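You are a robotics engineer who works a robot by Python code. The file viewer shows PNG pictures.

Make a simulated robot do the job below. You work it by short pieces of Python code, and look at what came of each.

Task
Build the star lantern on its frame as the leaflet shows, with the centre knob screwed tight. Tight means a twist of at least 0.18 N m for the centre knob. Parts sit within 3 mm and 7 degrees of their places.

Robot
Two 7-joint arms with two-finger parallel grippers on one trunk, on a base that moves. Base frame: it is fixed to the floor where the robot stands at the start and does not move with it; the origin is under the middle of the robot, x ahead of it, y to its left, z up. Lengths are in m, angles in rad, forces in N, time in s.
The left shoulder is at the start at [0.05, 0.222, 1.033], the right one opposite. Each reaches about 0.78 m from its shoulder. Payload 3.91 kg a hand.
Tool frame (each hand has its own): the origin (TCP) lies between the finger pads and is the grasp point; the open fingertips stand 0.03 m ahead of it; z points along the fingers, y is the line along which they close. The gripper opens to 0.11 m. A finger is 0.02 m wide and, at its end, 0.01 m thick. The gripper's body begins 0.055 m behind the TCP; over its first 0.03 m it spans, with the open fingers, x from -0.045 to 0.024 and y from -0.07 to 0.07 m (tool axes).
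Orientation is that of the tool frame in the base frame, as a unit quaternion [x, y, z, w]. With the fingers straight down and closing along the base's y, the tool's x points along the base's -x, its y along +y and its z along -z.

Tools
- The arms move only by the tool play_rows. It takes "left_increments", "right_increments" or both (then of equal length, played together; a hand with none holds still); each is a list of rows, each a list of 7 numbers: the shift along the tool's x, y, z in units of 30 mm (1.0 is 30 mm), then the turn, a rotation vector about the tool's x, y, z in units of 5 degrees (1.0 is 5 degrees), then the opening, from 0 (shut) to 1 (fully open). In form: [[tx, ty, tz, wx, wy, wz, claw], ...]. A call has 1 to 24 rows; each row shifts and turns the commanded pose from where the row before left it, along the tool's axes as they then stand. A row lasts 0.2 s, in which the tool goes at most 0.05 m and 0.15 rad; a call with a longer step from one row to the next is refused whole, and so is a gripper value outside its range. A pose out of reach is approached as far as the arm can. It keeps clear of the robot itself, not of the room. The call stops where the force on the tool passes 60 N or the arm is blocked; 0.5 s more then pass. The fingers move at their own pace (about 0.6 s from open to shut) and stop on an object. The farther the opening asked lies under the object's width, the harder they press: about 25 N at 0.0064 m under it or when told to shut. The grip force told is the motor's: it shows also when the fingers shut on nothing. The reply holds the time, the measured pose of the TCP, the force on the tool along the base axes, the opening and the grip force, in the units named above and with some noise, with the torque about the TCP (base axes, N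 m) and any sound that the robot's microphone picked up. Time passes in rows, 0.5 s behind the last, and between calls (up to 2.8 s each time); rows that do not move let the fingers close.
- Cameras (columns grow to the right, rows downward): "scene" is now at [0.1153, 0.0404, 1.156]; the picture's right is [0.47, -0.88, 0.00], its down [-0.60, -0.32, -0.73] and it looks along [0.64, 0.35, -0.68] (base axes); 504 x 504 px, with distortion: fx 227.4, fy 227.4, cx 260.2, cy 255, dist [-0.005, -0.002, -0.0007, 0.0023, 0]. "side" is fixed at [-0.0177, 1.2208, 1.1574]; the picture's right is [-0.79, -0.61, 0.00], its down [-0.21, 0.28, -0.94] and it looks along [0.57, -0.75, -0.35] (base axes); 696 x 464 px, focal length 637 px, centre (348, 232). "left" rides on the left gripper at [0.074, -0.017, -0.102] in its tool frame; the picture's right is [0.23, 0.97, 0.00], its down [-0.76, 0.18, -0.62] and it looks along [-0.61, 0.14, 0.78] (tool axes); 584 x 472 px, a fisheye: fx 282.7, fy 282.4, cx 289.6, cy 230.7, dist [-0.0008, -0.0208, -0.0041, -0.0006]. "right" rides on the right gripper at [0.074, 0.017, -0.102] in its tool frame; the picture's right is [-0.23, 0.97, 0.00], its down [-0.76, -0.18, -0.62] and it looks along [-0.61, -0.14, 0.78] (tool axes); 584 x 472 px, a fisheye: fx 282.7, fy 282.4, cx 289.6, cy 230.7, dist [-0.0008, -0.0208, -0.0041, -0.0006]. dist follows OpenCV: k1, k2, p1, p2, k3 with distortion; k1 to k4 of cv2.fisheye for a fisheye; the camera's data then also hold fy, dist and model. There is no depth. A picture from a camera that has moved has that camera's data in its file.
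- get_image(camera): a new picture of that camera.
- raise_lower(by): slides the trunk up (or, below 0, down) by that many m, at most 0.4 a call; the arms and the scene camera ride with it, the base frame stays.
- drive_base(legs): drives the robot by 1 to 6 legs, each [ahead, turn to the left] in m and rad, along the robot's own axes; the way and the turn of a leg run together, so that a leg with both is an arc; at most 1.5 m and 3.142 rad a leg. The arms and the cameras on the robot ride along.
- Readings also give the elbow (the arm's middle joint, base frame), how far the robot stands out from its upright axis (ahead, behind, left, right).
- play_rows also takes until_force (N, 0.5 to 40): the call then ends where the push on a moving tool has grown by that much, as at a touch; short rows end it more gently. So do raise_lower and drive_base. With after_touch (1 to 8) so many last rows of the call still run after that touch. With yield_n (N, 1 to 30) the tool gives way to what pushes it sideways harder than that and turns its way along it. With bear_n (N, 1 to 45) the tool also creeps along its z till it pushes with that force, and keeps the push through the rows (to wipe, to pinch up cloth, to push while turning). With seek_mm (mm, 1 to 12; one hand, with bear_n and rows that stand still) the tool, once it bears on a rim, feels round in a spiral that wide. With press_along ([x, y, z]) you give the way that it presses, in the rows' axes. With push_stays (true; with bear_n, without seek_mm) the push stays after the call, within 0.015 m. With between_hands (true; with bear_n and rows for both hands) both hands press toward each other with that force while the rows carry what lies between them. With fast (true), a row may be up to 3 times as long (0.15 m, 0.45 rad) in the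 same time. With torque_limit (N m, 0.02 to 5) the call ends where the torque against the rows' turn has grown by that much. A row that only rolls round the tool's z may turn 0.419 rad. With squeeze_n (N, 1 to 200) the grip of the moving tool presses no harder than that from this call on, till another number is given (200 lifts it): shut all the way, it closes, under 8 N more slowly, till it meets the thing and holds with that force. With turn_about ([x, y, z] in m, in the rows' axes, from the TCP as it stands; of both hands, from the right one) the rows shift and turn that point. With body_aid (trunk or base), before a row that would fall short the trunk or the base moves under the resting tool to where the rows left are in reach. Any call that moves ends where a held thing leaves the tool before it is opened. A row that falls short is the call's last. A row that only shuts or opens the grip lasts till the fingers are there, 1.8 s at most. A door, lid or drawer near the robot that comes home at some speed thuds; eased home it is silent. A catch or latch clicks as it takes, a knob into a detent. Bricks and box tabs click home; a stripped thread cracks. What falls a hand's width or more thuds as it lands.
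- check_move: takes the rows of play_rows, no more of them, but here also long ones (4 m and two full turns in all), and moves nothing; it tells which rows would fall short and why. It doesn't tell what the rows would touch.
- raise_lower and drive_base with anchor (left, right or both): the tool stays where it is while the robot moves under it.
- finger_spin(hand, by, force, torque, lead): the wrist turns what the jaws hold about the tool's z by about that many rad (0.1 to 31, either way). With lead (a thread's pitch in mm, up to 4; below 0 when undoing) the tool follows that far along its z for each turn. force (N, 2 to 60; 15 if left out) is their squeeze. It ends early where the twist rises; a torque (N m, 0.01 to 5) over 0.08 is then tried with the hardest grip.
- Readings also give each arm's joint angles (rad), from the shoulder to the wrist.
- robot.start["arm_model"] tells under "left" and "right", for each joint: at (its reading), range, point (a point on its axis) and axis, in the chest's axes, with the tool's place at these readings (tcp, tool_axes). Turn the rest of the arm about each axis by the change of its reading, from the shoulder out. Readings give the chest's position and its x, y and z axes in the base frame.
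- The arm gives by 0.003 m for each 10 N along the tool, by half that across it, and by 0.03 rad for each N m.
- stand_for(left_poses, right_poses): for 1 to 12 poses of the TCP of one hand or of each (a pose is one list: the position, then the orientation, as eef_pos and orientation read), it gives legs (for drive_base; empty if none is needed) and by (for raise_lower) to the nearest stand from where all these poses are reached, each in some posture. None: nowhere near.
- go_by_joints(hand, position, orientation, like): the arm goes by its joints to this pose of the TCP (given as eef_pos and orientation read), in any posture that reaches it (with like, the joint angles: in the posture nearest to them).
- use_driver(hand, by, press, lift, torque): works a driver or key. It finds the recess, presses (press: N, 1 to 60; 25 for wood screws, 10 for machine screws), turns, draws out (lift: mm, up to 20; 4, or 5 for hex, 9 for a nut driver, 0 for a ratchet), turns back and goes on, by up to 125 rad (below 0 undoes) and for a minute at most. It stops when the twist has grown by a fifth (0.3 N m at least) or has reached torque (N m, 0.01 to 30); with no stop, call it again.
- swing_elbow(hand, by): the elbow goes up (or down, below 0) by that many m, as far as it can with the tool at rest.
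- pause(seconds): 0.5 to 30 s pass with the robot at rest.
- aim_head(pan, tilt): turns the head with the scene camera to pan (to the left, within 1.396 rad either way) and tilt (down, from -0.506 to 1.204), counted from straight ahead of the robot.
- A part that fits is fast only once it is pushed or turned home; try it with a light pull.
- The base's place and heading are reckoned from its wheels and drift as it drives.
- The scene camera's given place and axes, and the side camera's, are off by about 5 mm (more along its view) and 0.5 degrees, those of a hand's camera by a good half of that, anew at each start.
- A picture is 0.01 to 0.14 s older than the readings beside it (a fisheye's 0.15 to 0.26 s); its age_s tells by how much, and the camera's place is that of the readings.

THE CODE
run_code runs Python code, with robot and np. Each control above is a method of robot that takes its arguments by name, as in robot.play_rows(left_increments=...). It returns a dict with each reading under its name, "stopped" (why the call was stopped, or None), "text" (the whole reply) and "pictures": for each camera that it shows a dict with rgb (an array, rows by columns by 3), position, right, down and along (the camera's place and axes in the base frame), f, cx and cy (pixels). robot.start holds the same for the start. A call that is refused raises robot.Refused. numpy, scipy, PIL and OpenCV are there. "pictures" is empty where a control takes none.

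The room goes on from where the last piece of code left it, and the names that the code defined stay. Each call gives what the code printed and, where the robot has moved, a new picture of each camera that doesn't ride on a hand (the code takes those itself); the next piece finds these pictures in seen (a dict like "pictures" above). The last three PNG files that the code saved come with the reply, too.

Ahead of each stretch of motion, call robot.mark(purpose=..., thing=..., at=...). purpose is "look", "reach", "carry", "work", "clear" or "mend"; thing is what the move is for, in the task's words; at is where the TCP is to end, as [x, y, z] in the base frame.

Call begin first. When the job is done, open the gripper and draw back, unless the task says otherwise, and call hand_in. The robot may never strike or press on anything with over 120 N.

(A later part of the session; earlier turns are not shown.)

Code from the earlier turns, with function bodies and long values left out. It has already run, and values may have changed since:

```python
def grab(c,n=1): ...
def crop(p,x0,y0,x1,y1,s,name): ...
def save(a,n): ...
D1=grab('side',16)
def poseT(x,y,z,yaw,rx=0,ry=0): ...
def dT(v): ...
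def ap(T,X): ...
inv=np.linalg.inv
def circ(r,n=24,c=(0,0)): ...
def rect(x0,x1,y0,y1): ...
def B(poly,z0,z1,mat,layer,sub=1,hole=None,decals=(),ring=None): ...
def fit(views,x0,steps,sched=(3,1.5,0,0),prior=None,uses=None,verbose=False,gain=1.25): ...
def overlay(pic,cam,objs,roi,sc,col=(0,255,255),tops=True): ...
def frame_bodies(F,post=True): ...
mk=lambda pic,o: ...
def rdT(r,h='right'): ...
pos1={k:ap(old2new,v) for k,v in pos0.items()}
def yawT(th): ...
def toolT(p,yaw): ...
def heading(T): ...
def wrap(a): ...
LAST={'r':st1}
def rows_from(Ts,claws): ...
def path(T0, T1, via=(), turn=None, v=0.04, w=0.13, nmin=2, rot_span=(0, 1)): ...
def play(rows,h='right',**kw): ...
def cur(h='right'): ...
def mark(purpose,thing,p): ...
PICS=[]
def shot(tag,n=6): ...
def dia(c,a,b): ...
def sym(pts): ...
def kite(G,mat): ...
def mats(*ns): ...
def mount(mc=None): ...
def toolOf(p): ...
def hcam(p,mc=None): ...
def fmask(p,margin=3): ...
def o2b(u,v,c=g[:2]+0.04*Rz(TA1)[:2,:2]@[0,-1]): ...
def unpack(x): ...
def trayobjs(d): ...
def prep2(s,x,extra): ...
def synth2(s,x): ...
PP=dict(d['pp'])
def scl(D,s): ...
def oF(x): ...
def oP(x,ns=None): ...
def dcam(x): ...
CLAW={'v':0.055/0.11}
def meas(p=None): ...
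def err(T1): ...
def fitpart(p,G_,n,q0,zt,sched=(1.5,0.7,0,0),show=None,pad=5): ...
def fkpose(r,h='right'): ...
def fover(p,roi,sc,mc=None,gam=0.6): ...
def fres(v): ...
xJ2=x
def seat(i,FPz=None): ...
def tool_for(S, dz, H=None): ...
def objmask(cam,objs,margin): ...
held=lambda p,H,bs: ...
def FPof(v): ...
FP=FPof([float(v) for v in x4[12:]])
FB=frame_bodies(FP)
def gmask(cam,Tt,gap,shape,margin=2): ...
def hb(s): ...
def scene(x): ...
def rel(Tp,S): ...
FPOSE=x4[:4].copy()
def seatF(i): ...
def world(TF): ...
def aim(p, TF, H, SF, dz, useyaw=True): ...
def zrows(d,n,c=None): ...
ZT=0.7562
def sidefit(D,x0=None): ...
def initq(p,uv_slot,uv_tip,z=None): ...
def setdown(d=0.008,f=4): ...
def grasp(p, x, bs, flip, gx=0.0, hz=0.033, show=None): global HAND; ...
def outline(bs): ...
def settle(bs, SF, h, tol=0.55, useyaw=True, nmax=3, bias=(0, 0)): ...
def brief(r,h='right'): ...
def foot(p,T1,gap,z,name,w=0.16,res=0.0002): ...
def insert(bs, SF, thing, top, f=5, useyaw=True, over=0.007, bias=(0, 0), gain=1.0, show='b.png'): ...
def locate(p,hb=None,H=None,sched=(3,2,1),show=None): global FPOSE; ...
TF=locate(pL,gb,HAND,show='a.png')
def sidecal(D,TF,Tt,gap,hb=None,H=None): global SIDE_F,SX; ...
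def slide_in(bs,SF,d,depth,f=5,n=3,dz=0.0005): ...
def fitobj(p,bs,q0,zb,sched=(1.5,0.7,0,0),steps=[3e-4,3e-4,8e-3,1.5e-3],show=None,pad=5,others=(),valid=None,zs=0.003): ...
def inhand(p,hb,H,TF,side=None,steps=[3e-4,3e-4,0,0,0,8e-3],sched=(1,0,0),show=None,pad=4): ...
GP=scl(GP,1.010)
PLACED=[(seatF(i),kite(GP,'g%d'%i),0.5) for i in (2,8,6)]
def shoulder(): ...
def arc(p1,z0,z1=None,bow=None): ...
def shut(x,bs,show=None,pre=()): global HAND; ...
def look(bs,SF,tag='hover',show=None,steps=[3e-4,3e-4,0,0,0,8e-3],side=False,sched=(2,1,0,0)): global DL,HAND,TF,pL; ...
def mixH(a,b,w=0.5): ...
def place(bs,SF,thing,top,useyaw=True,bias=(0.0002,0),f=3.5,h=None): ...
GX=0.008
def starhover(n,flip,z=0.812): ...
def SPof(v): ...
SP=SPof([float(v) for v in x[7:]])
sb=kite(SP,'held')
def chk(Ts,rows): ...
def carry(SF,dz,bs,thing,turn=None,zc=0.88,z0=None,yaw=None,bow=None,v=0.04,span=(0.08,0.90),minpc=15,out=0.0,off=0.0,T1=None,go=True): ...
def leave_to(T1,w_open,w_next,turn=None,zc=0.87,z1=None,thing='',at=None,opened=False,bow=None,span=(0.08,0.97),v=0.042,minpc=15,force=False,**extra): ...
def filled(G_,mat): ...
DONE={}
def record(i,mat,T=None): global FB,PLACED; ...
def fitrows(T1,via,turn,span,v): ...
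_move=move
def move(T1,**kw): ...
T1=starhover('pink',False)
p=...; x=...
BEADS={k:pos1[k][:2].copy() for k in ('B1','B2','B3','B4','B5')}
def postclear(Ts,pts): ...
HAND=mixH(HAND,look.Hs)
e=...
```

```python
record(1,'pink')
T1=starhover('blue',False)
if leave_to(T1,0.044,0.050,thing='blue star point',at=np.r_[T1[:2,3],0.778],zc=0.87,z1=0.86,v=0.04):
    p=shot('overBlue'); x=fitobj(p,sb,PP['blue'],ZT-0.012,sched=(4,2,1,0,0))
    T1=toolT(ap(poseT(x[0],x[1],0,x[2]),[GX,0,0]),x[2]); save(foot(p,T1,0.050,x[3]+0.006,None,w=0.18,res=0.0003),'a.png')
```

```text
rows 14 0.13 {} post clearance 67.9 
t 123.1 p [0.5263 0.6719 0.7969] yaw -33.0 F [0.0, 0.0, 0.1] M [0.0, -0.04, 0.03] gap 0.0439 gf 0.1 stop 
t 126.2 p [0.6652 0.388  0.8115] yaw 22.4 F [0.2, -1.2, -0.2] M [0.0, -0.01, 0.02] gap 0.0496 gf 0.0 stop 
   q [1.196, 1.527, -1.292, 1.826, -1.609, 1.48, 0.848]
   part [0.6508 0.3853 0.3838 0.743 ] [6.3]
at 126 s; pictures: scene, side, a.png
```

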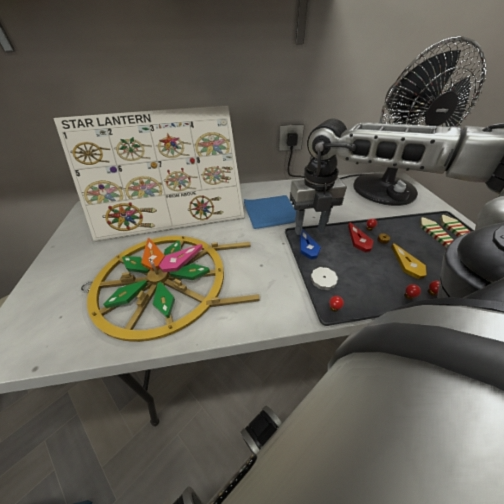

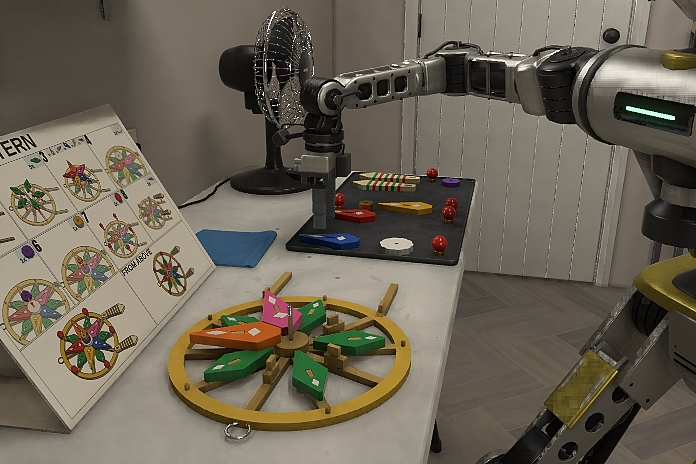

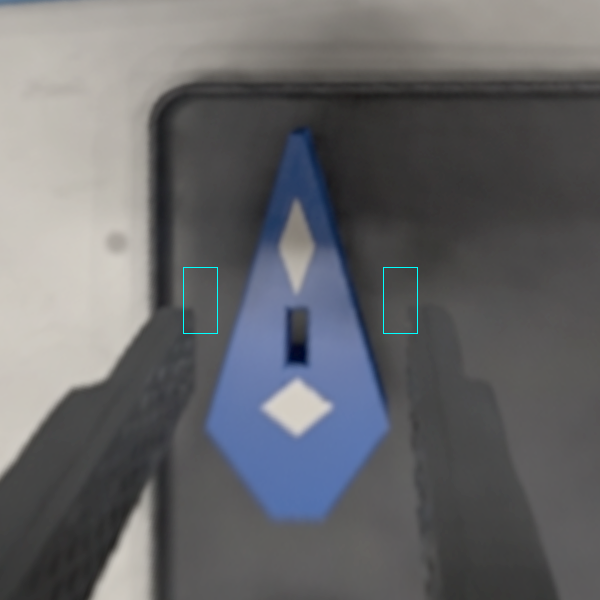

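```python
def grasp(p,x,bs,flip,gx=0.0,hz=0.033,show=None,guard=False,yaw=None,steps=[3e-4,3e-4,8e-3,1.5e-3]):
    global HAND
    Tp=poseT(x[0],x[1],x[3],x[2]); T1=toolT(ap(Tp,[gx,0,hz]),x[2]+(np.pi if flip else 0) if yaw is None else yaw)
    if guard:
        r=move(T1,via=[T1[:3,3]+[0,0,0.018]],pk=dict(v=0.008),until_force=5)
        if r['stopped']: return None
        CLAW['v']=0.0; play([[0,0,0,0,0,0,0]])
    else: move(T1,via=[T1[:3,3]+[0,0,0.015]],pk=dict(v=0.012),hold=1,tail=[[0,0,0,0,0,0,0]])
    pg=shot('grip'); H0=inv(T1)@Tp; Tq=toolOf(pg)@H0
    xg=fitobj(pg,bs,np.r_[Tq[:2,3],heading(Tq)],Tq[2,3],sched=(2.5,1.5,0.7,0,0,0),show=show,pad=4,valid=fmask(pg,2),steps=steps)
    HAND=inv(toolOf(pg))@poseT(xg[0],xg[1],xg[3],xg[2]); print('   in hand',(HAND[:3,3]*1000).round(2),np.rad2deg(wrap(heading(toolOf(pg))-xg[2])).round(2)); return pg
if grasp(p,x,sb,False,gx=GX,hz=0.035,guard=True) and abs(LAST['r']['right_finger_gap']-0.0366)<0.003 and carry(seatF(9),0.023,sb,'blue star point',turn=np.deg2rad(233),zc=0.87,z0=0.87,out=0.03,off=0.004,minpc=13,span=(0.10,0.90)):
    look(sb,seatF(9),show='b.png'); crop(pL,0,0,584,300,2.2,'a.png')
```

```text
t 128.2 p [0.6568 0.3912 0.7757] yaw 22.4 F [-0.1, 0.0, 0.6] M [-0.04, 0.01, -0.01] gap 0.0496 gf 0.0 stop 
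t 129.2 p [0.6568 0.3911 0.7757] yaw 22.4 F [0.4, -0.3, 0.5] M [0.03, 0.02, 0.0] gap 0.0391 gf 24.8 stop 
   part [0.6511 0.3872 0.3789 0.7427] [4.9]
   in hand [-6.27 -0.31 33.53] 0.7
   rows 24 0.23 {'fast': True} post clearance 15.5 
t 134.1 p [0.4406 0.6404 0.8186] yaw -104.5 F [-0.8, 0.7, 0.0] M [0.01, 0.0, 0.02] gap 0.0391 gf 24.8 stop 
   q [1.367, 0.62, -1.379, 1.791, -1.716, 1.672, -2.37]
   frame [ 0.4672  0.7114  0.7505 -1.2112  0.0026  0.0002] [9.5] 2
   in hand change [-0.   -0.04  0.  ] [0.   0.   0.04] [6.7]
   off seat [ 6.77 -3.99 24.91] [-0.55  0.    0.18]
at 134 s; pictures: scene, side, b.png, a.png
```

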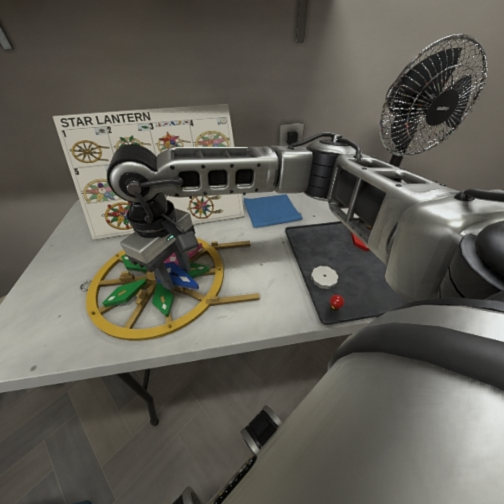

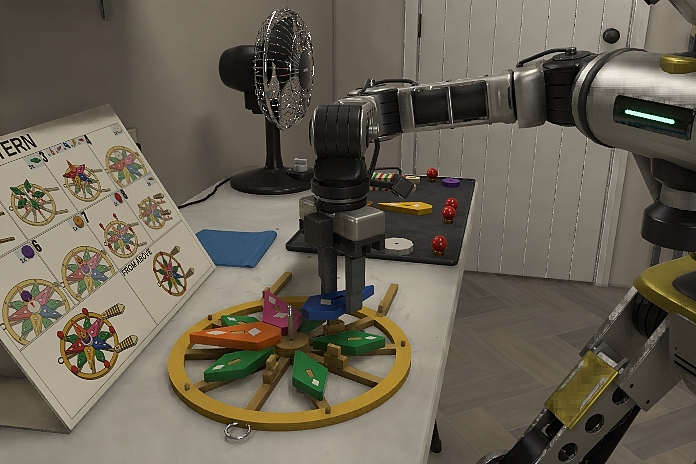

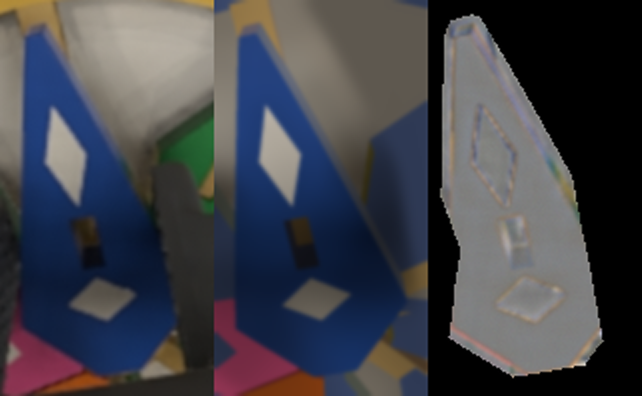

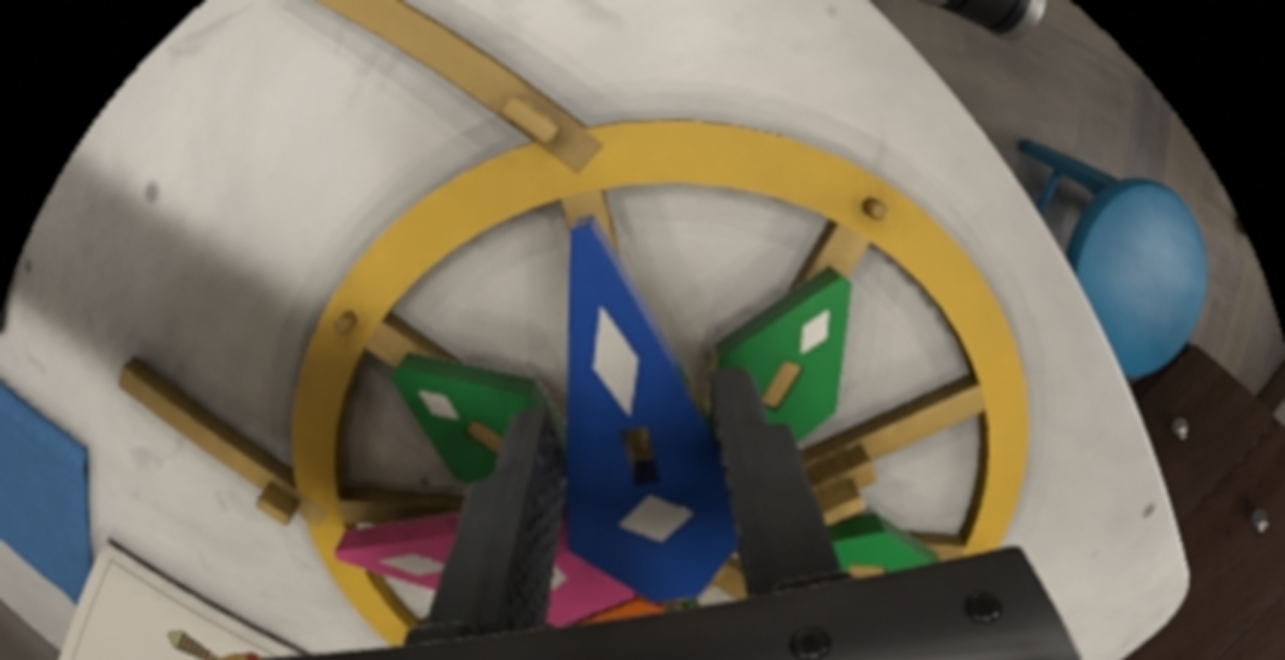

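```python
def place_star(i,thing):
    global HAND
    move(aim(pL,TF,HAND,seatF(i)@dT(np.array([0.0002,0,0,0,0,0])),0.017),pk=dict(v=0.005),hold=1); e,a=look(sb,seatF(i),'low',side=True)
    HAND=mixH(HAND,look.Hs)
    if np.abs(e[:2]).max()<2.8: return insert(sb,seatF(i),thing,0.0135,f=3.5,bias=(0.0002,0))
place_star(9,'blue star point')
```

```text
t 135.2 p [0.4507 0.6463 0.8106] yaw -104.6 F [0.5, -0.2, 0.3] M [-0.04, 0.03, -0.02] gap 0.0391 gf 24.9 stop 
   frame [ 0.4694  0.712   0.7485 -1.2111  0.0011 -0.001 ] [10.2] 1
   in hand change [-0.02  0.03  0.  ] [ 0.    0.   -0.06] [6.8]
   off seat [-2.14  0.67 17.87] [-0.48  0.03  0.05]
   side: frame at [ 0.452   0.7214  0.7535 -1.1859] [22.3]
   in hand change [-0.3   0.11 -0.63] [0.   0.   0.01] [6.8, 28.8]
   with side [-2.44  0.77 17.25] [-0.48  0.03  0.06]
t 136.8 p [0.4504 0.646  0.8032] yaw -104.6 F [-0.7, -0.9, -0.1] M [0.01, 0.0, 0.01] gap 0.0391 gf 24.7 stop stopped in row 5 (right hand): the force on the tool changed by as much as was asked; the comma
   frame [ 0.4681  0.71    0.7495 -1.2096  0.001   0.    ] [9.9] 1
   in hand change [0.01 0.   0.  ] [ 0.    0.   -0.03] [5.9]
   off seat [-0.75  0.54  9.67] [-0.49  0.07 -0.06]
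at 137 s; pictures: scene, side, b.png
```

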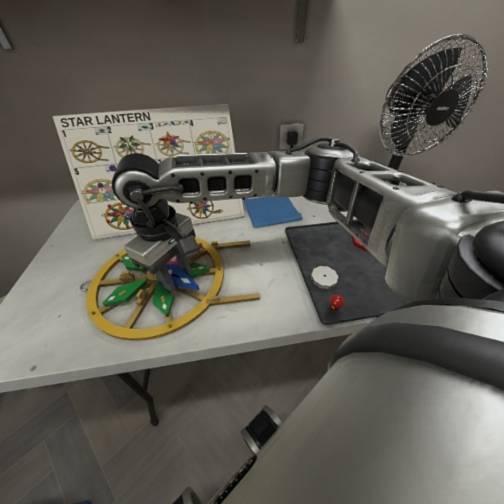

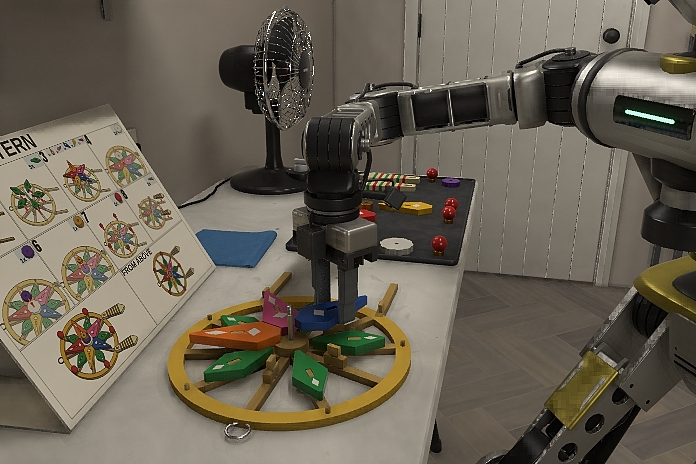

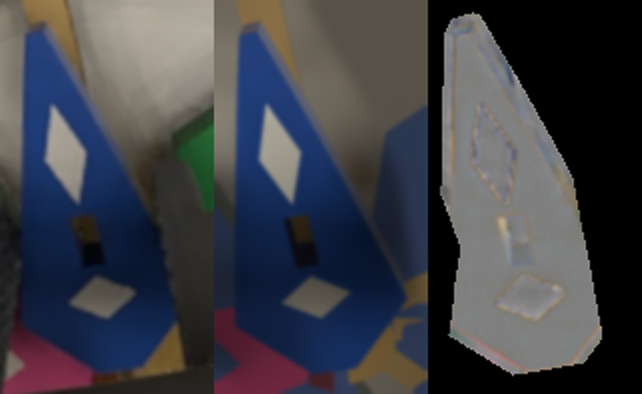

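```python
play(zrows(0.017,5),until_force=5); e,a=look(sb,seatF(9),'seated',show='b.png')
```

```text
t 138.4 p [0.4501 0.6439 0.7939] yaw -104.6 F [-1.0, -0.2, -0.1] M [-0.02, 0.01, -0.01] gap 0.0391 gf 24.9 stop stopped in row 5 (right hand): the force on the tool changed by as much as was asked; the comma
   frame [ 0.4682  0.7114  0.7494 -1.208   0.0008 -0.0008] [9.9] 1
   in hand change [-0.02  0.03  0.  ] [ 0.    0.   -0.01] [6.2]
   off seat [-0.72  0.57 -0.5 ] [-0.54  0.13 -0.14]
at 138 s; pictures: scene, side, b.png
```

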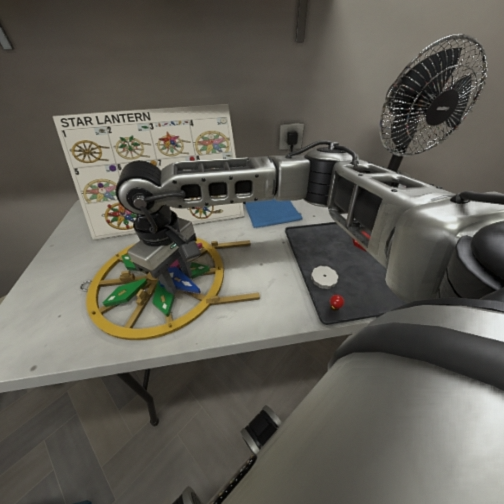

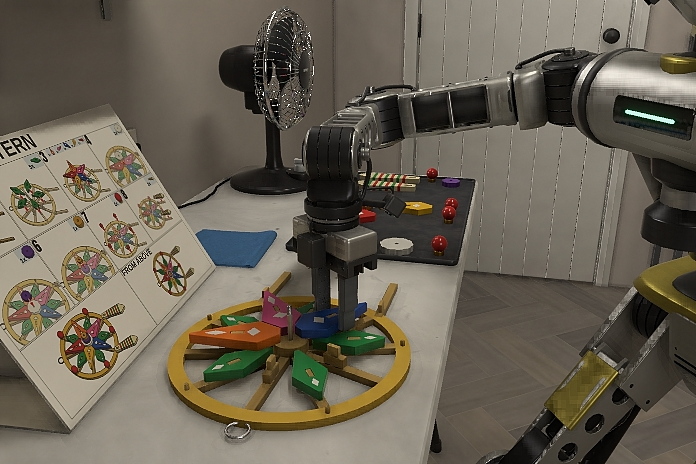

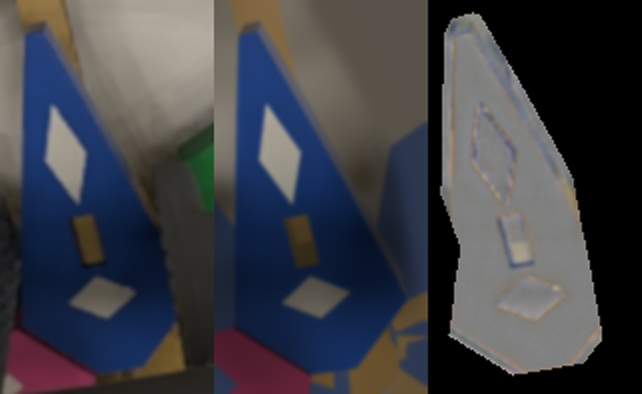

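```python
record(9,'blue')
T1=starhover('yellow',True)
if leave_to(T1,0.046,0.052,thing='yellow star point',at=np.r_[T1[:2,3],0.778],zc=0.87,z1=0.87,v=0.042):
    p=shot('overYellow'); x=fitobj(p,sb,PP['yellow'],ZT-0.012,sched=(4,2,1,0,0))
    T1=toolT(ap(poseT(x[0],x[1],0,x[2]),[GX,0,0]),x[2]+np.pi); save(foot(p,T1,0.052,x[3]+0.012,None,w=0.18,res=0.0004),'a.png')
    if fit.rms[0]<9 and grasp(p,x,sb,True,gx=GX,hz=0.0352) and abs(LAST['r']['right_finger_gap']-0.0375)<0.003 and carry(seatF(7),0.023,sb,'yellow star point',turn=np.deg2rad(-201),zc=0.89,z0=0.88,out=0.02,off=0.004,minpc=13,span=(0.08,0.88)):
        look(sb,seatF(7),show='b.png'); crop(pL,0,0,584,300,2,'c.png')
```

```text
rows 19 0.13 {} post clearance 64.6 
t 138.9 p [0.4518 0.6456 0.7933] yaw -104.6 F [0.0, 0.7, -0.9] M [-0.01, 0.01, 0.01] gap 0.046 gf 0.1 stop 
t 142.8 p [0.6501 0.1525 0.8075] yaw -155.5 F [-0.6, 0.4, 0.4] M [-0.02, -0.02, -0.03] gap 0.0521 gf 0.0 stop 
   q [1.333, 2.171, -1.583, 1.881, -1.497, 1.335, -2.93]
   part [0.6424 0.1463 0.4259 0.7434] [5.4]
t 145.0 p [0.6504 0.1496 0.7774] yaw -155.5 F [0.5, -0.4, 0.1] M [0.01, -0.02, -0.02] gap 0.0362 gf 25.3 stop 
   part [0.6433 0.1464 0.4343 0.7445] [5.2]
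   in hand [ 8.12 -0.48 35.65] 179.65
   rows 23 0.23 {'fast': True} post clearance 15.5 
t 149.7 p [0.3891 0.7068 0.8185] yaw 2.6 F [0.1, 0.4, -0.5] M [-0.03, 0.02, 0.01] gap 0.0339 gf 24.8 stop 
   q [1.442, 0.34, -1.464, 1.553, -1.695, 1.628, 2.098]
   frame [ 0.4682  0.7081  0.7495 -1.2052  0.0001 -0.0001] [10.8] 0
   in hand change [-3.85 -0.26  0.  ] [0.   0.   0.01] [10.2]
   off seat [ 2.35 -1.23 21.45] [-0.58 -0.09 -0.09]
at 150 s; pictures: scene, side, a.png, b.png, c.png
```

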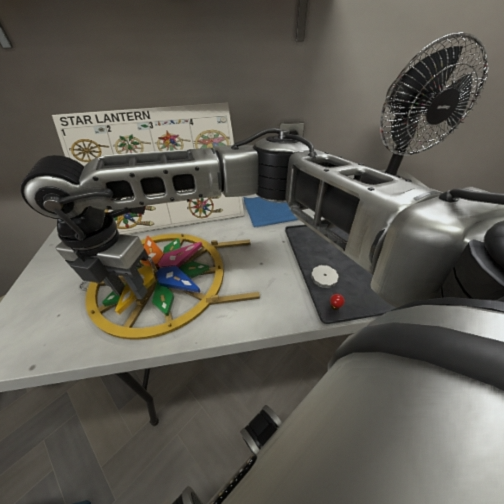

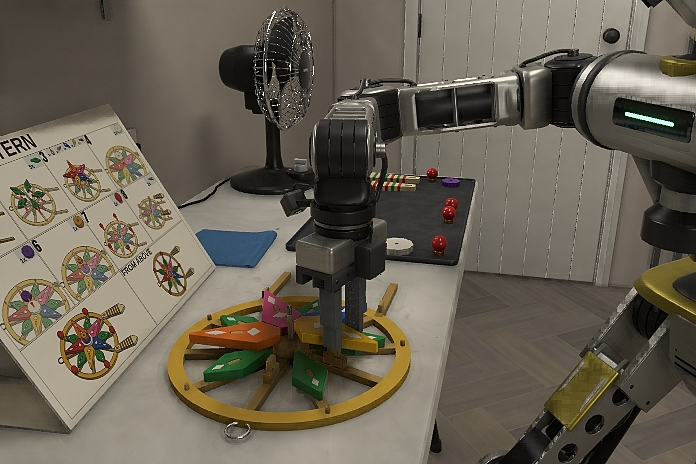

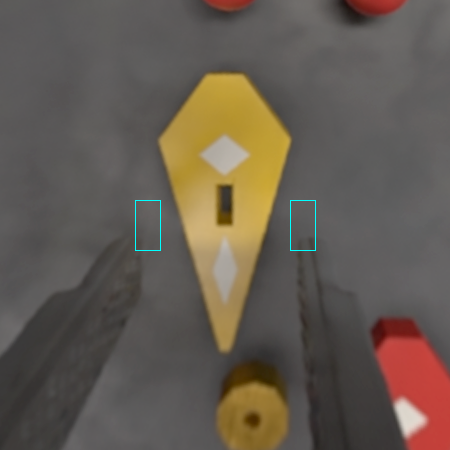

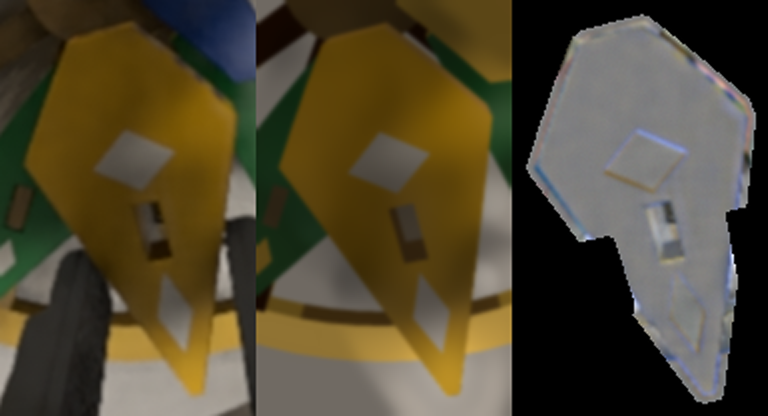

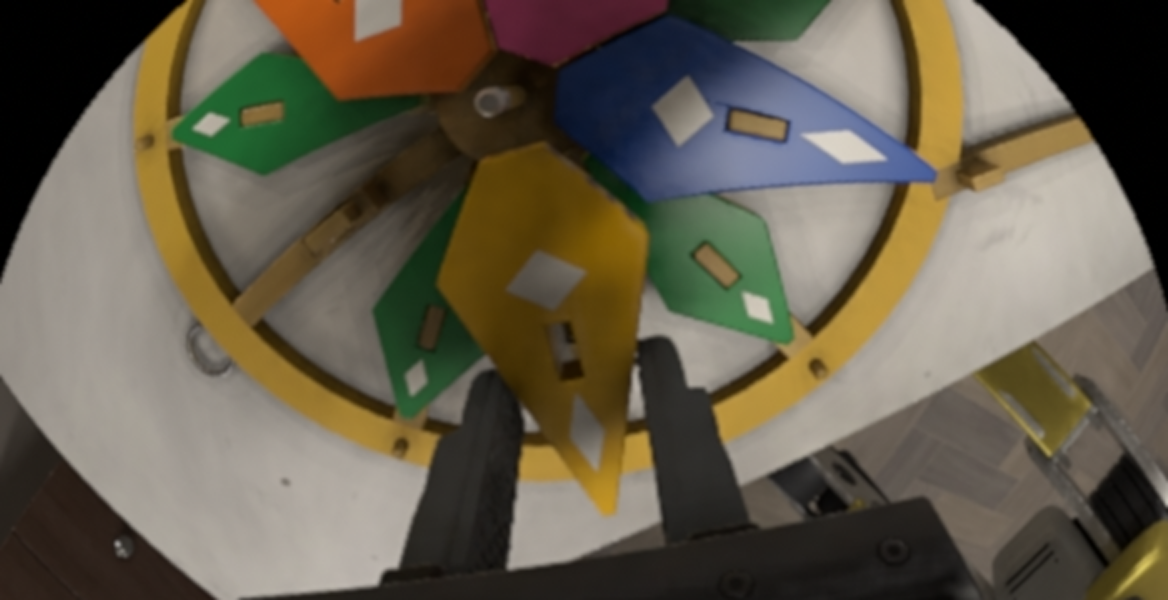

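```python
DL=grab('side',8); sidecal(DL,TF,toolOf(pL),0.034,sb,HAND)
H4=inhand(pL,sb,HAND,TF,steps=[3e-4,3e-4,1.5e-3,0.02,0.015,8e-3],sched=(1,0,0,0,0)); print(H4[:3,3],rel(toolOf(pL)@H4,TF@seatF(7)))
H5=inhand(pL,sb,H4,TF,side=DL,steps=[3e-4,3e-4,8e-4,0.02,0.015,8e-3],sched=(1,0,0,0),show='b.png'); print(H5[:3,3],rel(toolOf(pL)@H5,TF@seatF(7)))
```

```text
side: frame at [ 0.4528  0.7213  0.7535 -1.1836] [20.9]
   in hand change [-0.29  0.15 -0.28] [ 0.12 -0.67 -0.23] [8.4]
[ 0.0123 -0.0006  0.0359] (array([ 2.05, -1.07, 21.17]), array([-0.46, -0.76, -0.32]))
   in hand change [-0.12  0.05  0.32] [-0.24 -0.19 -0.03] [8.2, 19.7]
[ 0.0124 -0.0006  0.0356] (array([ 1.93, -1.02, 21.49]), array([-0.7 , -0.95, -0.35]))
at 150 s; pictures: b.png
```

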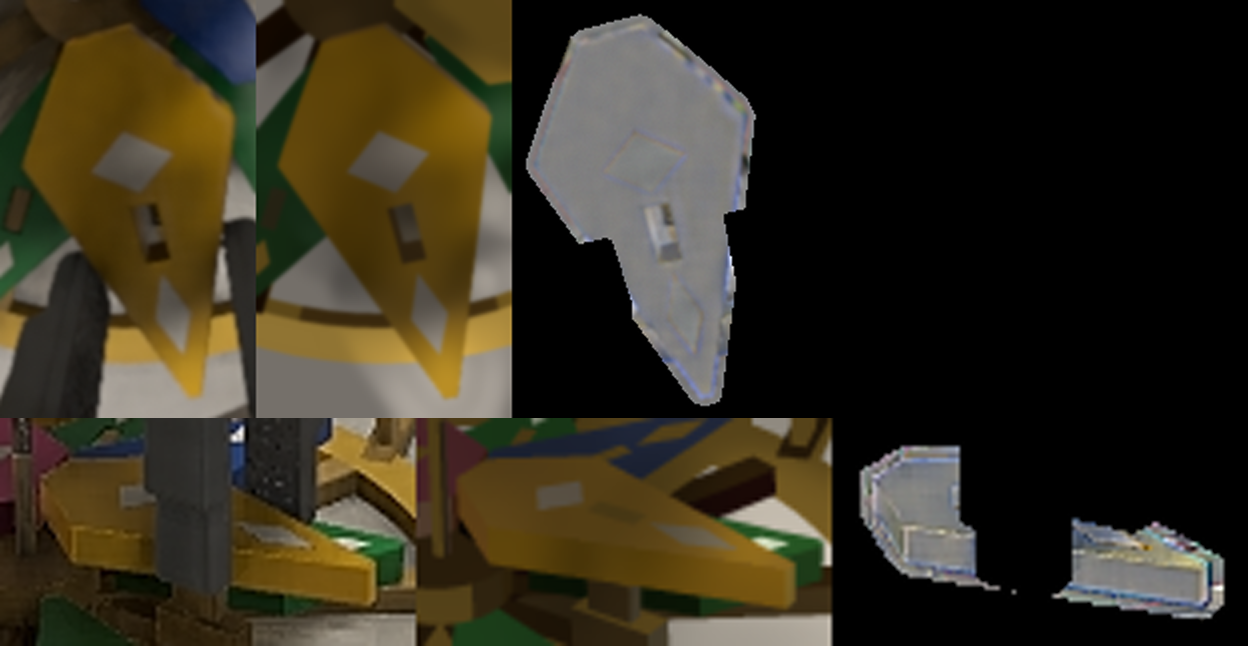

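```python
HAND=H5; H5c=H5.copy()
move(aim(pL,TF,HAND,seatF(7)@dT(np.array([0.0006,0,0,0,0,0])),0.016),pk=dict(v=0.005),hold=1); e,a=look(sb,seatF(7),'low')
```

```text
t 150.6 p [0.3901 0.7066 0.8137] yaw 3.0 F [-1.1, 0.4, 0.3] M [0.0, -0.02, 0.0] gap 0.0339 gf 24.9 stop 
   frame [ 0.4666  0.7091  0.7488 -1.2049 -0.0016 -0.0001] [11.0] 0
   in hand change [ 0.01 -0.02  0.  ] [0.   0.   0.04] [8.2]
   off seat [ 1.07  0.42 17.22] [-0.68 -1.03  0.27]
at 151 s; pictures: scene, side
```

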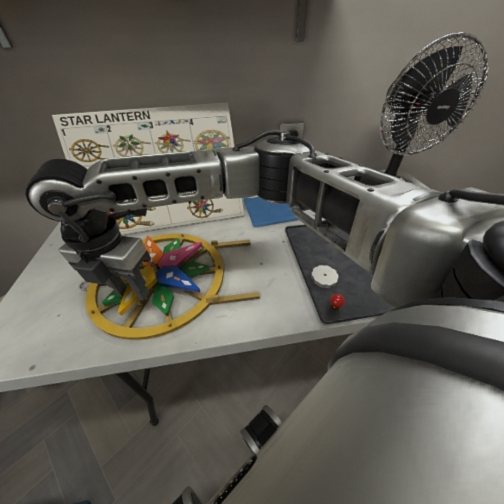

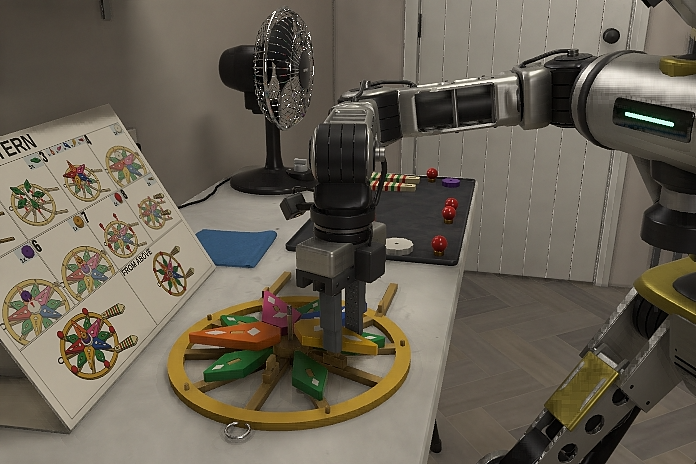

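```python
e,a=insert(sb,seatF(7),'yellow star point',0.0135,f=3.5,bias=(0.0002,0))
if 1.5<e[2]<10.8:
    play(zrows(e[2]/1000+0.007,5),until_force=5); e,a=look(sb,seatF(7),'seated',show='b.png')
```

```text
t 152.3 p [0.3909 0.708  0.8068] yaw 3.0 F [-0.2, -1.0, 0.3] M [0.0, 0.01, -0.02] gap 0.0339 gf 24.5 stop stopped in row 6 (right hand): the force on the tool changed by as much as was asked; the comma
   frame [ 0.4683  0.7109  0.75   -1.2084 -0.0004 -0.0003] [10.4] 0
   in hand change [-0.01  0.01  0.  ] [ 0.  0. -0.] [6.9]
   off seat [ 0.44 -0.24 10.39] [-0.72 -0.95  0.37]
t 153.9 p [0.3901 0.708  0.7962] yaw 3.0 F [-0.1, 0.2, 0.8] M [0.0, -0.04, 0.0] gap 0.0339 gf 25.0 stop stopped in row 5 (right hand): the force on the tool changed by as much as was asked; the comma
   frame [ 0.4655  0.7097  0.7509 -1.2067 -0.001   0.0002] [11.0] 0
   in hand change [ 0.08 -0.02  0.  ] [0.   0.   0.13] [7.5]
   off seat [ 1.28 -0.37 -0.28] [-0.69 -0.98  0.46]
at 154 s; pictures: scene, side, b.png
```

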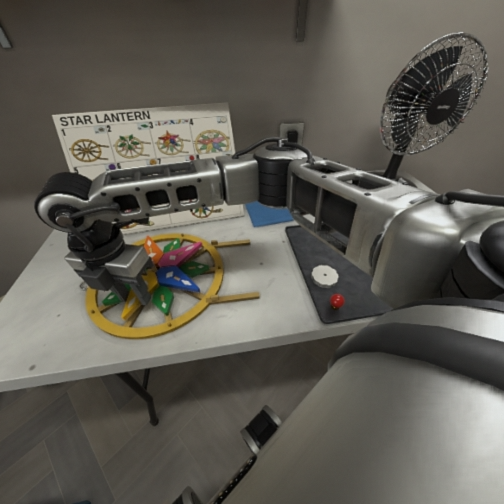

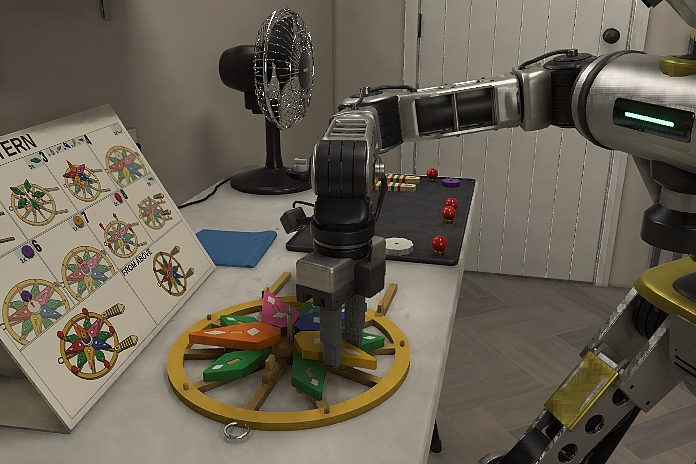

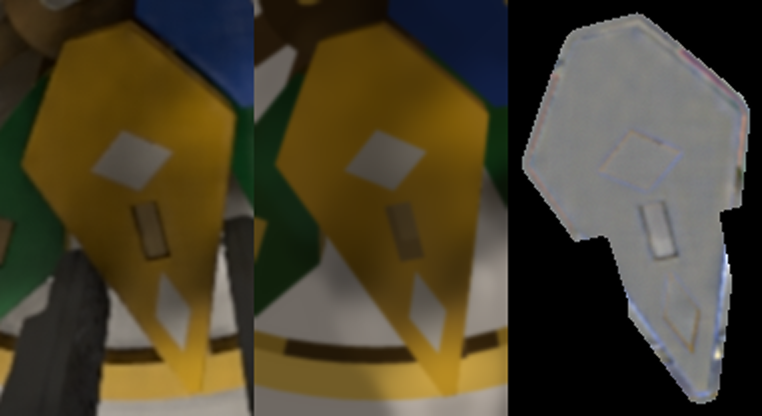

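```python
record(7,'yellow'); GX=0.007
T1=starhover('red',False,z=0.816)
if leave_to(T1,0.041,0.050,thing='red star point',at=np.r_[T1[:2,3],0.778],zc=0.89,z1=0.87,v=0.042):
    p=shot('overRed'); x=fitobj(p,sb,PP['red'],ZT-0.012,sched=(4,2,1,0,0))
    T1=toolT(ap(poseT(x[0],x[1],0,x[2]),[GX,0,0]),x[2]); save(foot(p,T1,0.050,x[3]+0.014,None,w=0.18,res=0.0003),'a.png')
```

```text
nearest bead on the tray 18.7
   rows 20 0.13 {} post clearance 53.4 
t 154.4 p [0.3901 0.7079 0.7961] yaw 3.0 F [-0.2, -0.2, -0.2] M [-0.02, -0.03, -0.02] gap 0.0411 gf 0.0 stop 
t 158.5 p [0.7217 0.256  0.8134] yaw 22.5 F [-0.6, -0.2, -0.2] M [0.01, -0.03, -0.02] gap 0.0498 gf 0.1 stop 
   q [1.306, 1.782, -1.443, 1.644, -1.522, 1.431, 0.41]
   part [0.7075 0.2533 0.3848 0.7422] [5.8]
at 159 s; pictures: scene, side, a.png
```

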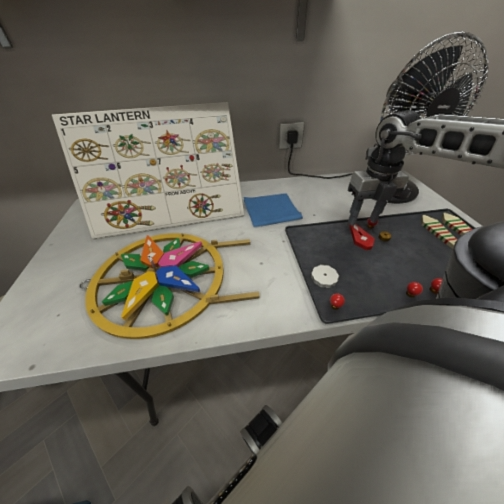

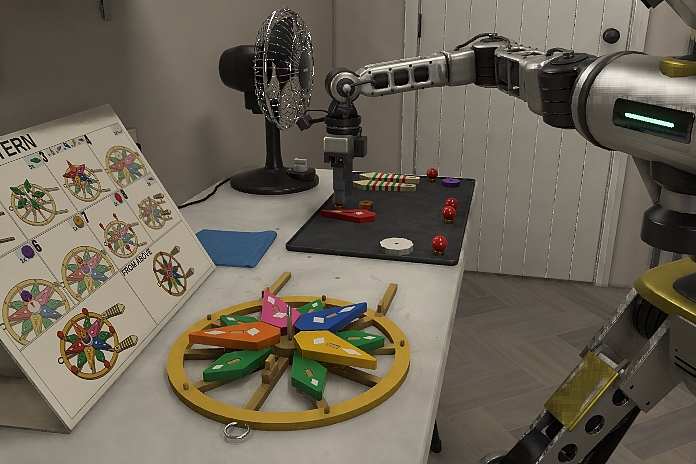

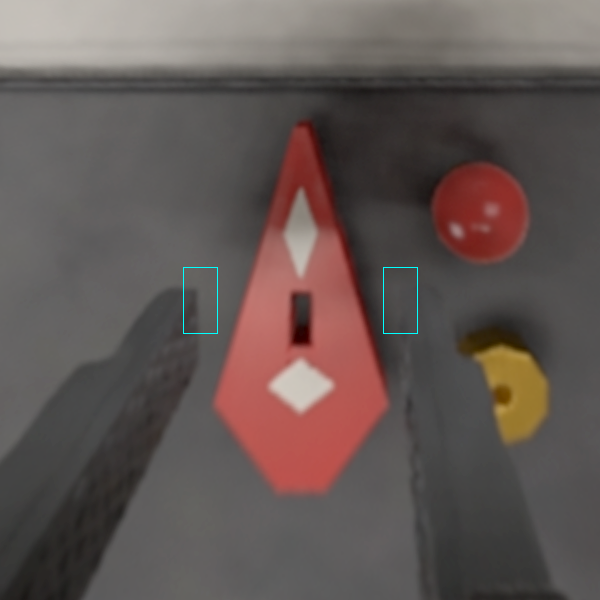

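```python
if grasp(p,x,sb,False,gx=GX,hz=0.0345) and abs(LAST['r']['right_finger_gap']-0.038)<0.003 and carry(seatF(5),0.025,sb,'red star point',zc=0.92,z0=0.88,out=0.035,off=0.007,minpc=15,span=(0.09,0.85)):
    look(sb,seatF(5),show='b.png'); crop(pL,0,0,584,300,2,'c.png')
```

```text
t 160.7 p [0.7141 0.2574 0.7767] yaw 22.4 F [0.6, 0.3, -0.5] M [0.01, 0.01, -0.01] gap 0.0382 gf 24.8 stop 
   part [0.7052 0.2529 0.3922 0.744 ] [5.0]
   in hand [-8.53 -0.52 34.38] -0.12
   nearest bead on the tray 12.0
   rows 23 0.13 {} post clearance 18.5 
t 165.4 p [0.4349 0.7855 0.8228] yaw 110.8 F [0.2, 0.1, -0.3] M [-0.02, -0.01, -0.02] gap 0.0382 gf 24.8 stop 
   q [1.477, 0.124, -1.47, 0.995, -1.696, 1.593, -0.127]
   frame [ 0.4684  0.7082  0.7505 -1.2095 -0.0004  0.0014] [9.6] 1
   in hand change [-0.07 -0.09  0.  ] [ 0.    0.   -0.02] [8.0]
   off seat [ 9.79  4.28 27.11] [-0.18  0.14  0.23]
at 165 s; pictures: scene, side, b.png, c.png
```

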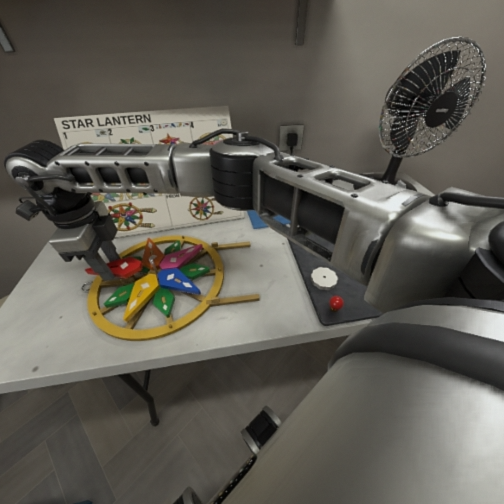

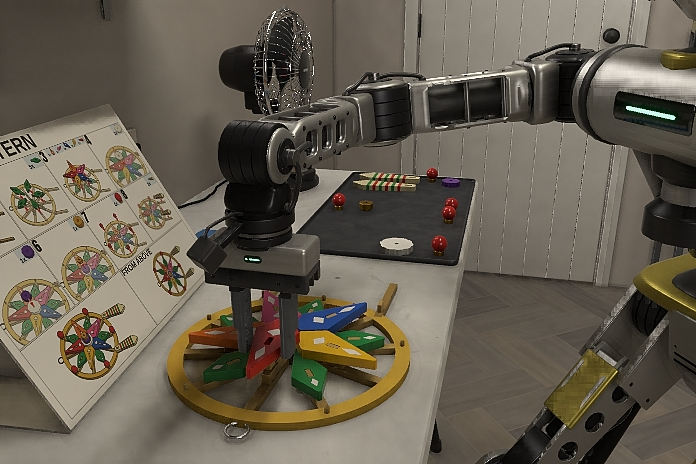

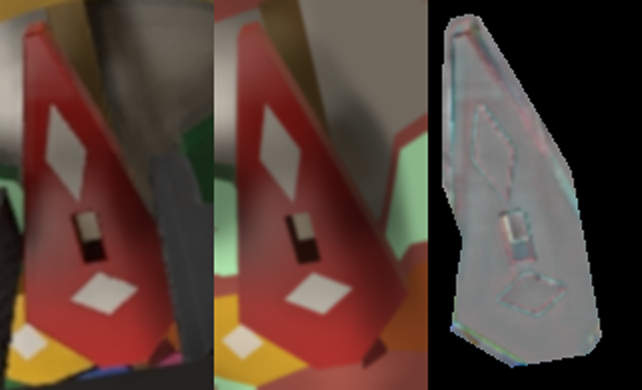

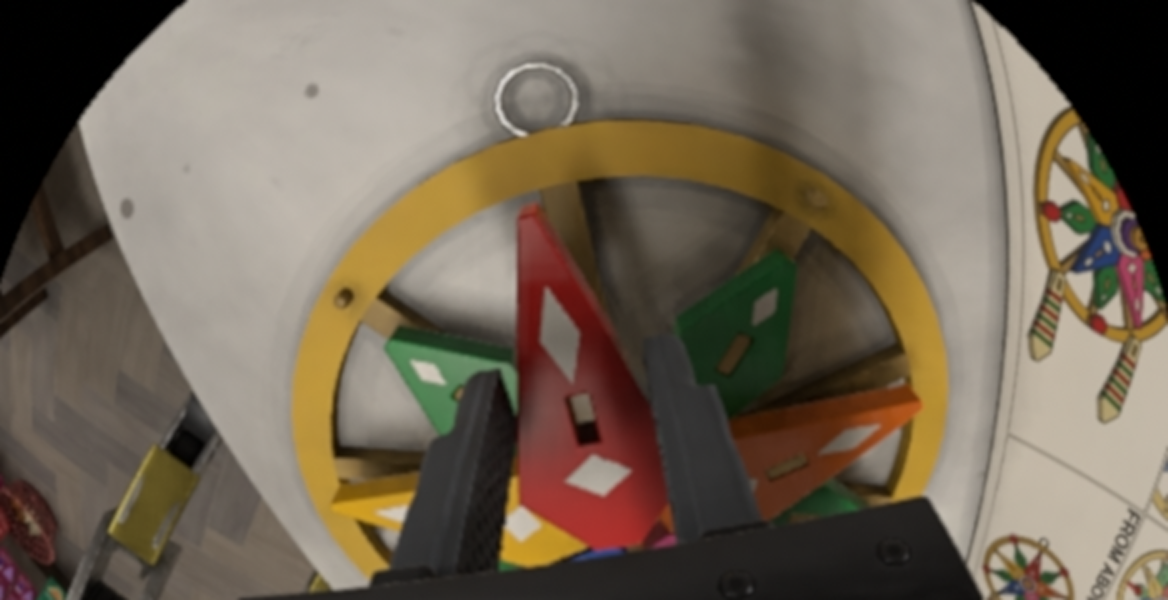

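```python
move(aim(pL,TF,HAND,seatF(5)@dT(np.array([0.0012,0,0,0,0,0])),0.0175),pk=dict(v=0.005),hold=1); e,a=look(sb,seatF(5),'low',side=True)
HAND=mixH(HAND,look.Hs)
if np.abs(e[:2]).max()<2.8:
    e,a=insert(sb,seatF(5),'red star point',0.0135,f=3.5,bias=(0.0002,0))
    if 1.5<e[2]<10.8:
        play(zrows(e[2]/1000+0.007,5),until_force=5); e,a=look(sb,seatF(5),'seated',show='b.png')
```

```text
t 166.7 p [0.4425 0.7799 0.8122] yaw 110.8 F [-0.5, 0.2, -0.1] M [-0.01, 0.01, -0.03] gap 0.0382 gf 25.1 stop 
   frame [ 0.4698  0.7082  0.75   -1.2082 -0.0003  0.0014] [9.6] 0
   in hand change [-0.03 -0.    0.  ] [0.   0.   0.04] [9.7]
   off seat [ 1.97 -0.31 17.25] [-0.12  0.1   0.25]
   side: frame at [ 0.4532  0.7218  0.7535 -1.1854] [21.8]
   in hand change [ 0.28 -0.06  0.34] [ 0.  0. -0.] [9.8, 15.9]
   with side [ 2.26 -0.37 17.6 ] [-0.12  0.1   0.24]
t 169.0 p [0.4429 0.7776 0.7952] yaw 110.4 F [0.3, 0.1, 0.4] M [-0.01, 0.02, 0.04] gap 0.0382 gf 25.0 stop stopped in row 9 (right hand): the force on the tool changed by as much as was asked; the comma
   frame [ 0.4683  0.708   0.7499 -1.2123 -0.0003  0.0013] [9.8] 0
   in hand change [ 0.   -0.04  0.  ] [0.   0.   0.09] [9.0]
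   off seat [-0.7   0.05 -0.43] [-0.14  0.12 -0.02]
at 169 s; pictures: scene, side, b.png
```

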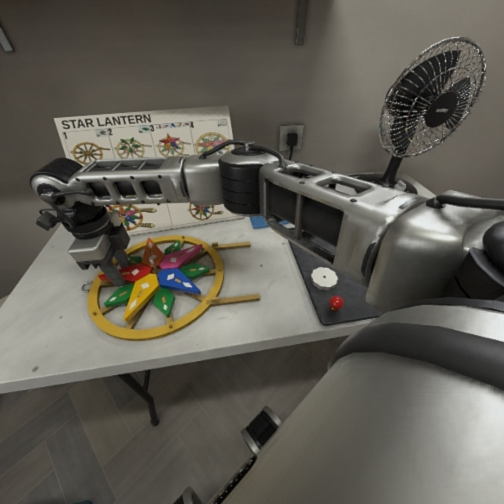

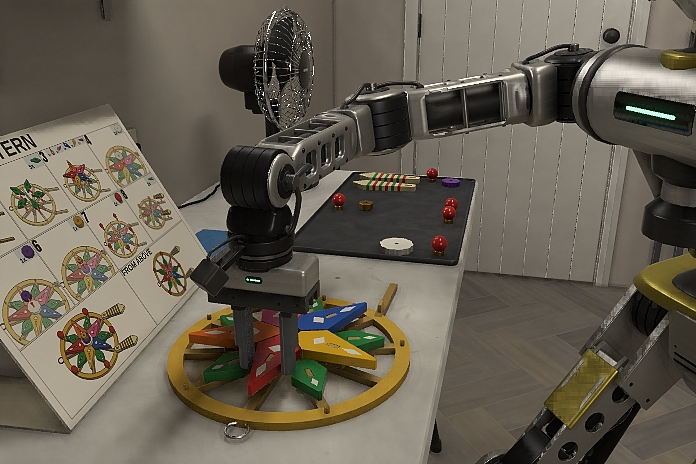

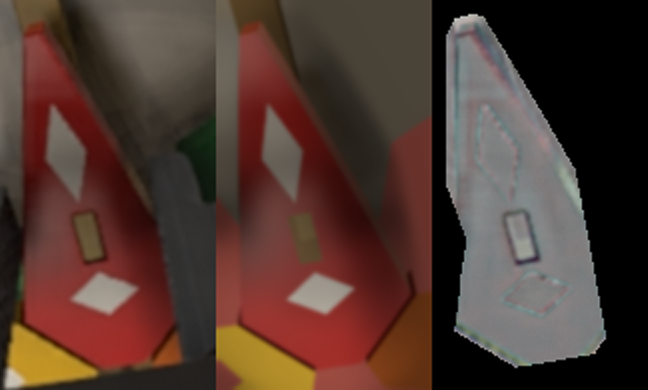

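```python
record(5,'red')
def lobed(r0,r1,n,m=6):
    a=np.arange(n*m)*2*np.pi/(n*m); r=r1+(r0-r1)*np.abs(np.cos(n*a/2)); return np.stack([r*np.cos(a),r*np.sin(a)],1)
def disc(D,mat,hole=True):
    poly=lobed(D['r0'],D['r1'],D['n']) if D['lob'] else circ(D['r0'],D['n'])
    return [B(poly,0,D['t'],mat,1,hole=circ(D['h'],12) if hole else None)]
def bead(D,mat):
    return [B(circ(D['cr'],14),0,D['ch'],mat+'_c',1),dict(sphere=(0,0,D['zc'],D['r']),mat=mat,layer=1.2,z1=D['zc'],z0=D['zc'],decals=(),poly=circ(D['r'],8))]
WD=dict(r0=0.029,r1=0.0272,n=10,lob=True,t=0.010,h=0.0032); KD=dict(r0=0.0138,r1=0,n=12,lob=False,t=0.014,h=0.003); BD=dict(cr=0.0075,ch=0.007,zc=0.0175,r=0.0125)
byt=lambda t:[q_ for q_ in PICS if q_['tag']==t][-1]
dcm=dcam(xJ2)
save(np.hstack([crop(D1,375,225,455,265,10,None),crop(D1,325,185,385,225,10,None)]),'a.png')
save(np.hstack([crop(D1,415,160,475,200,10,None),crop(D1,350,165,430,205,10,None)]),'b.png')
save(np.hstack([crop(byt('overG5'),125,85,195,155,7,None),crop(byt('overOrange'),330,0,584,260,490/260,None)]),'c.png')
```

```text
at 169 s; pictures: a.png, b.png, c.png
```

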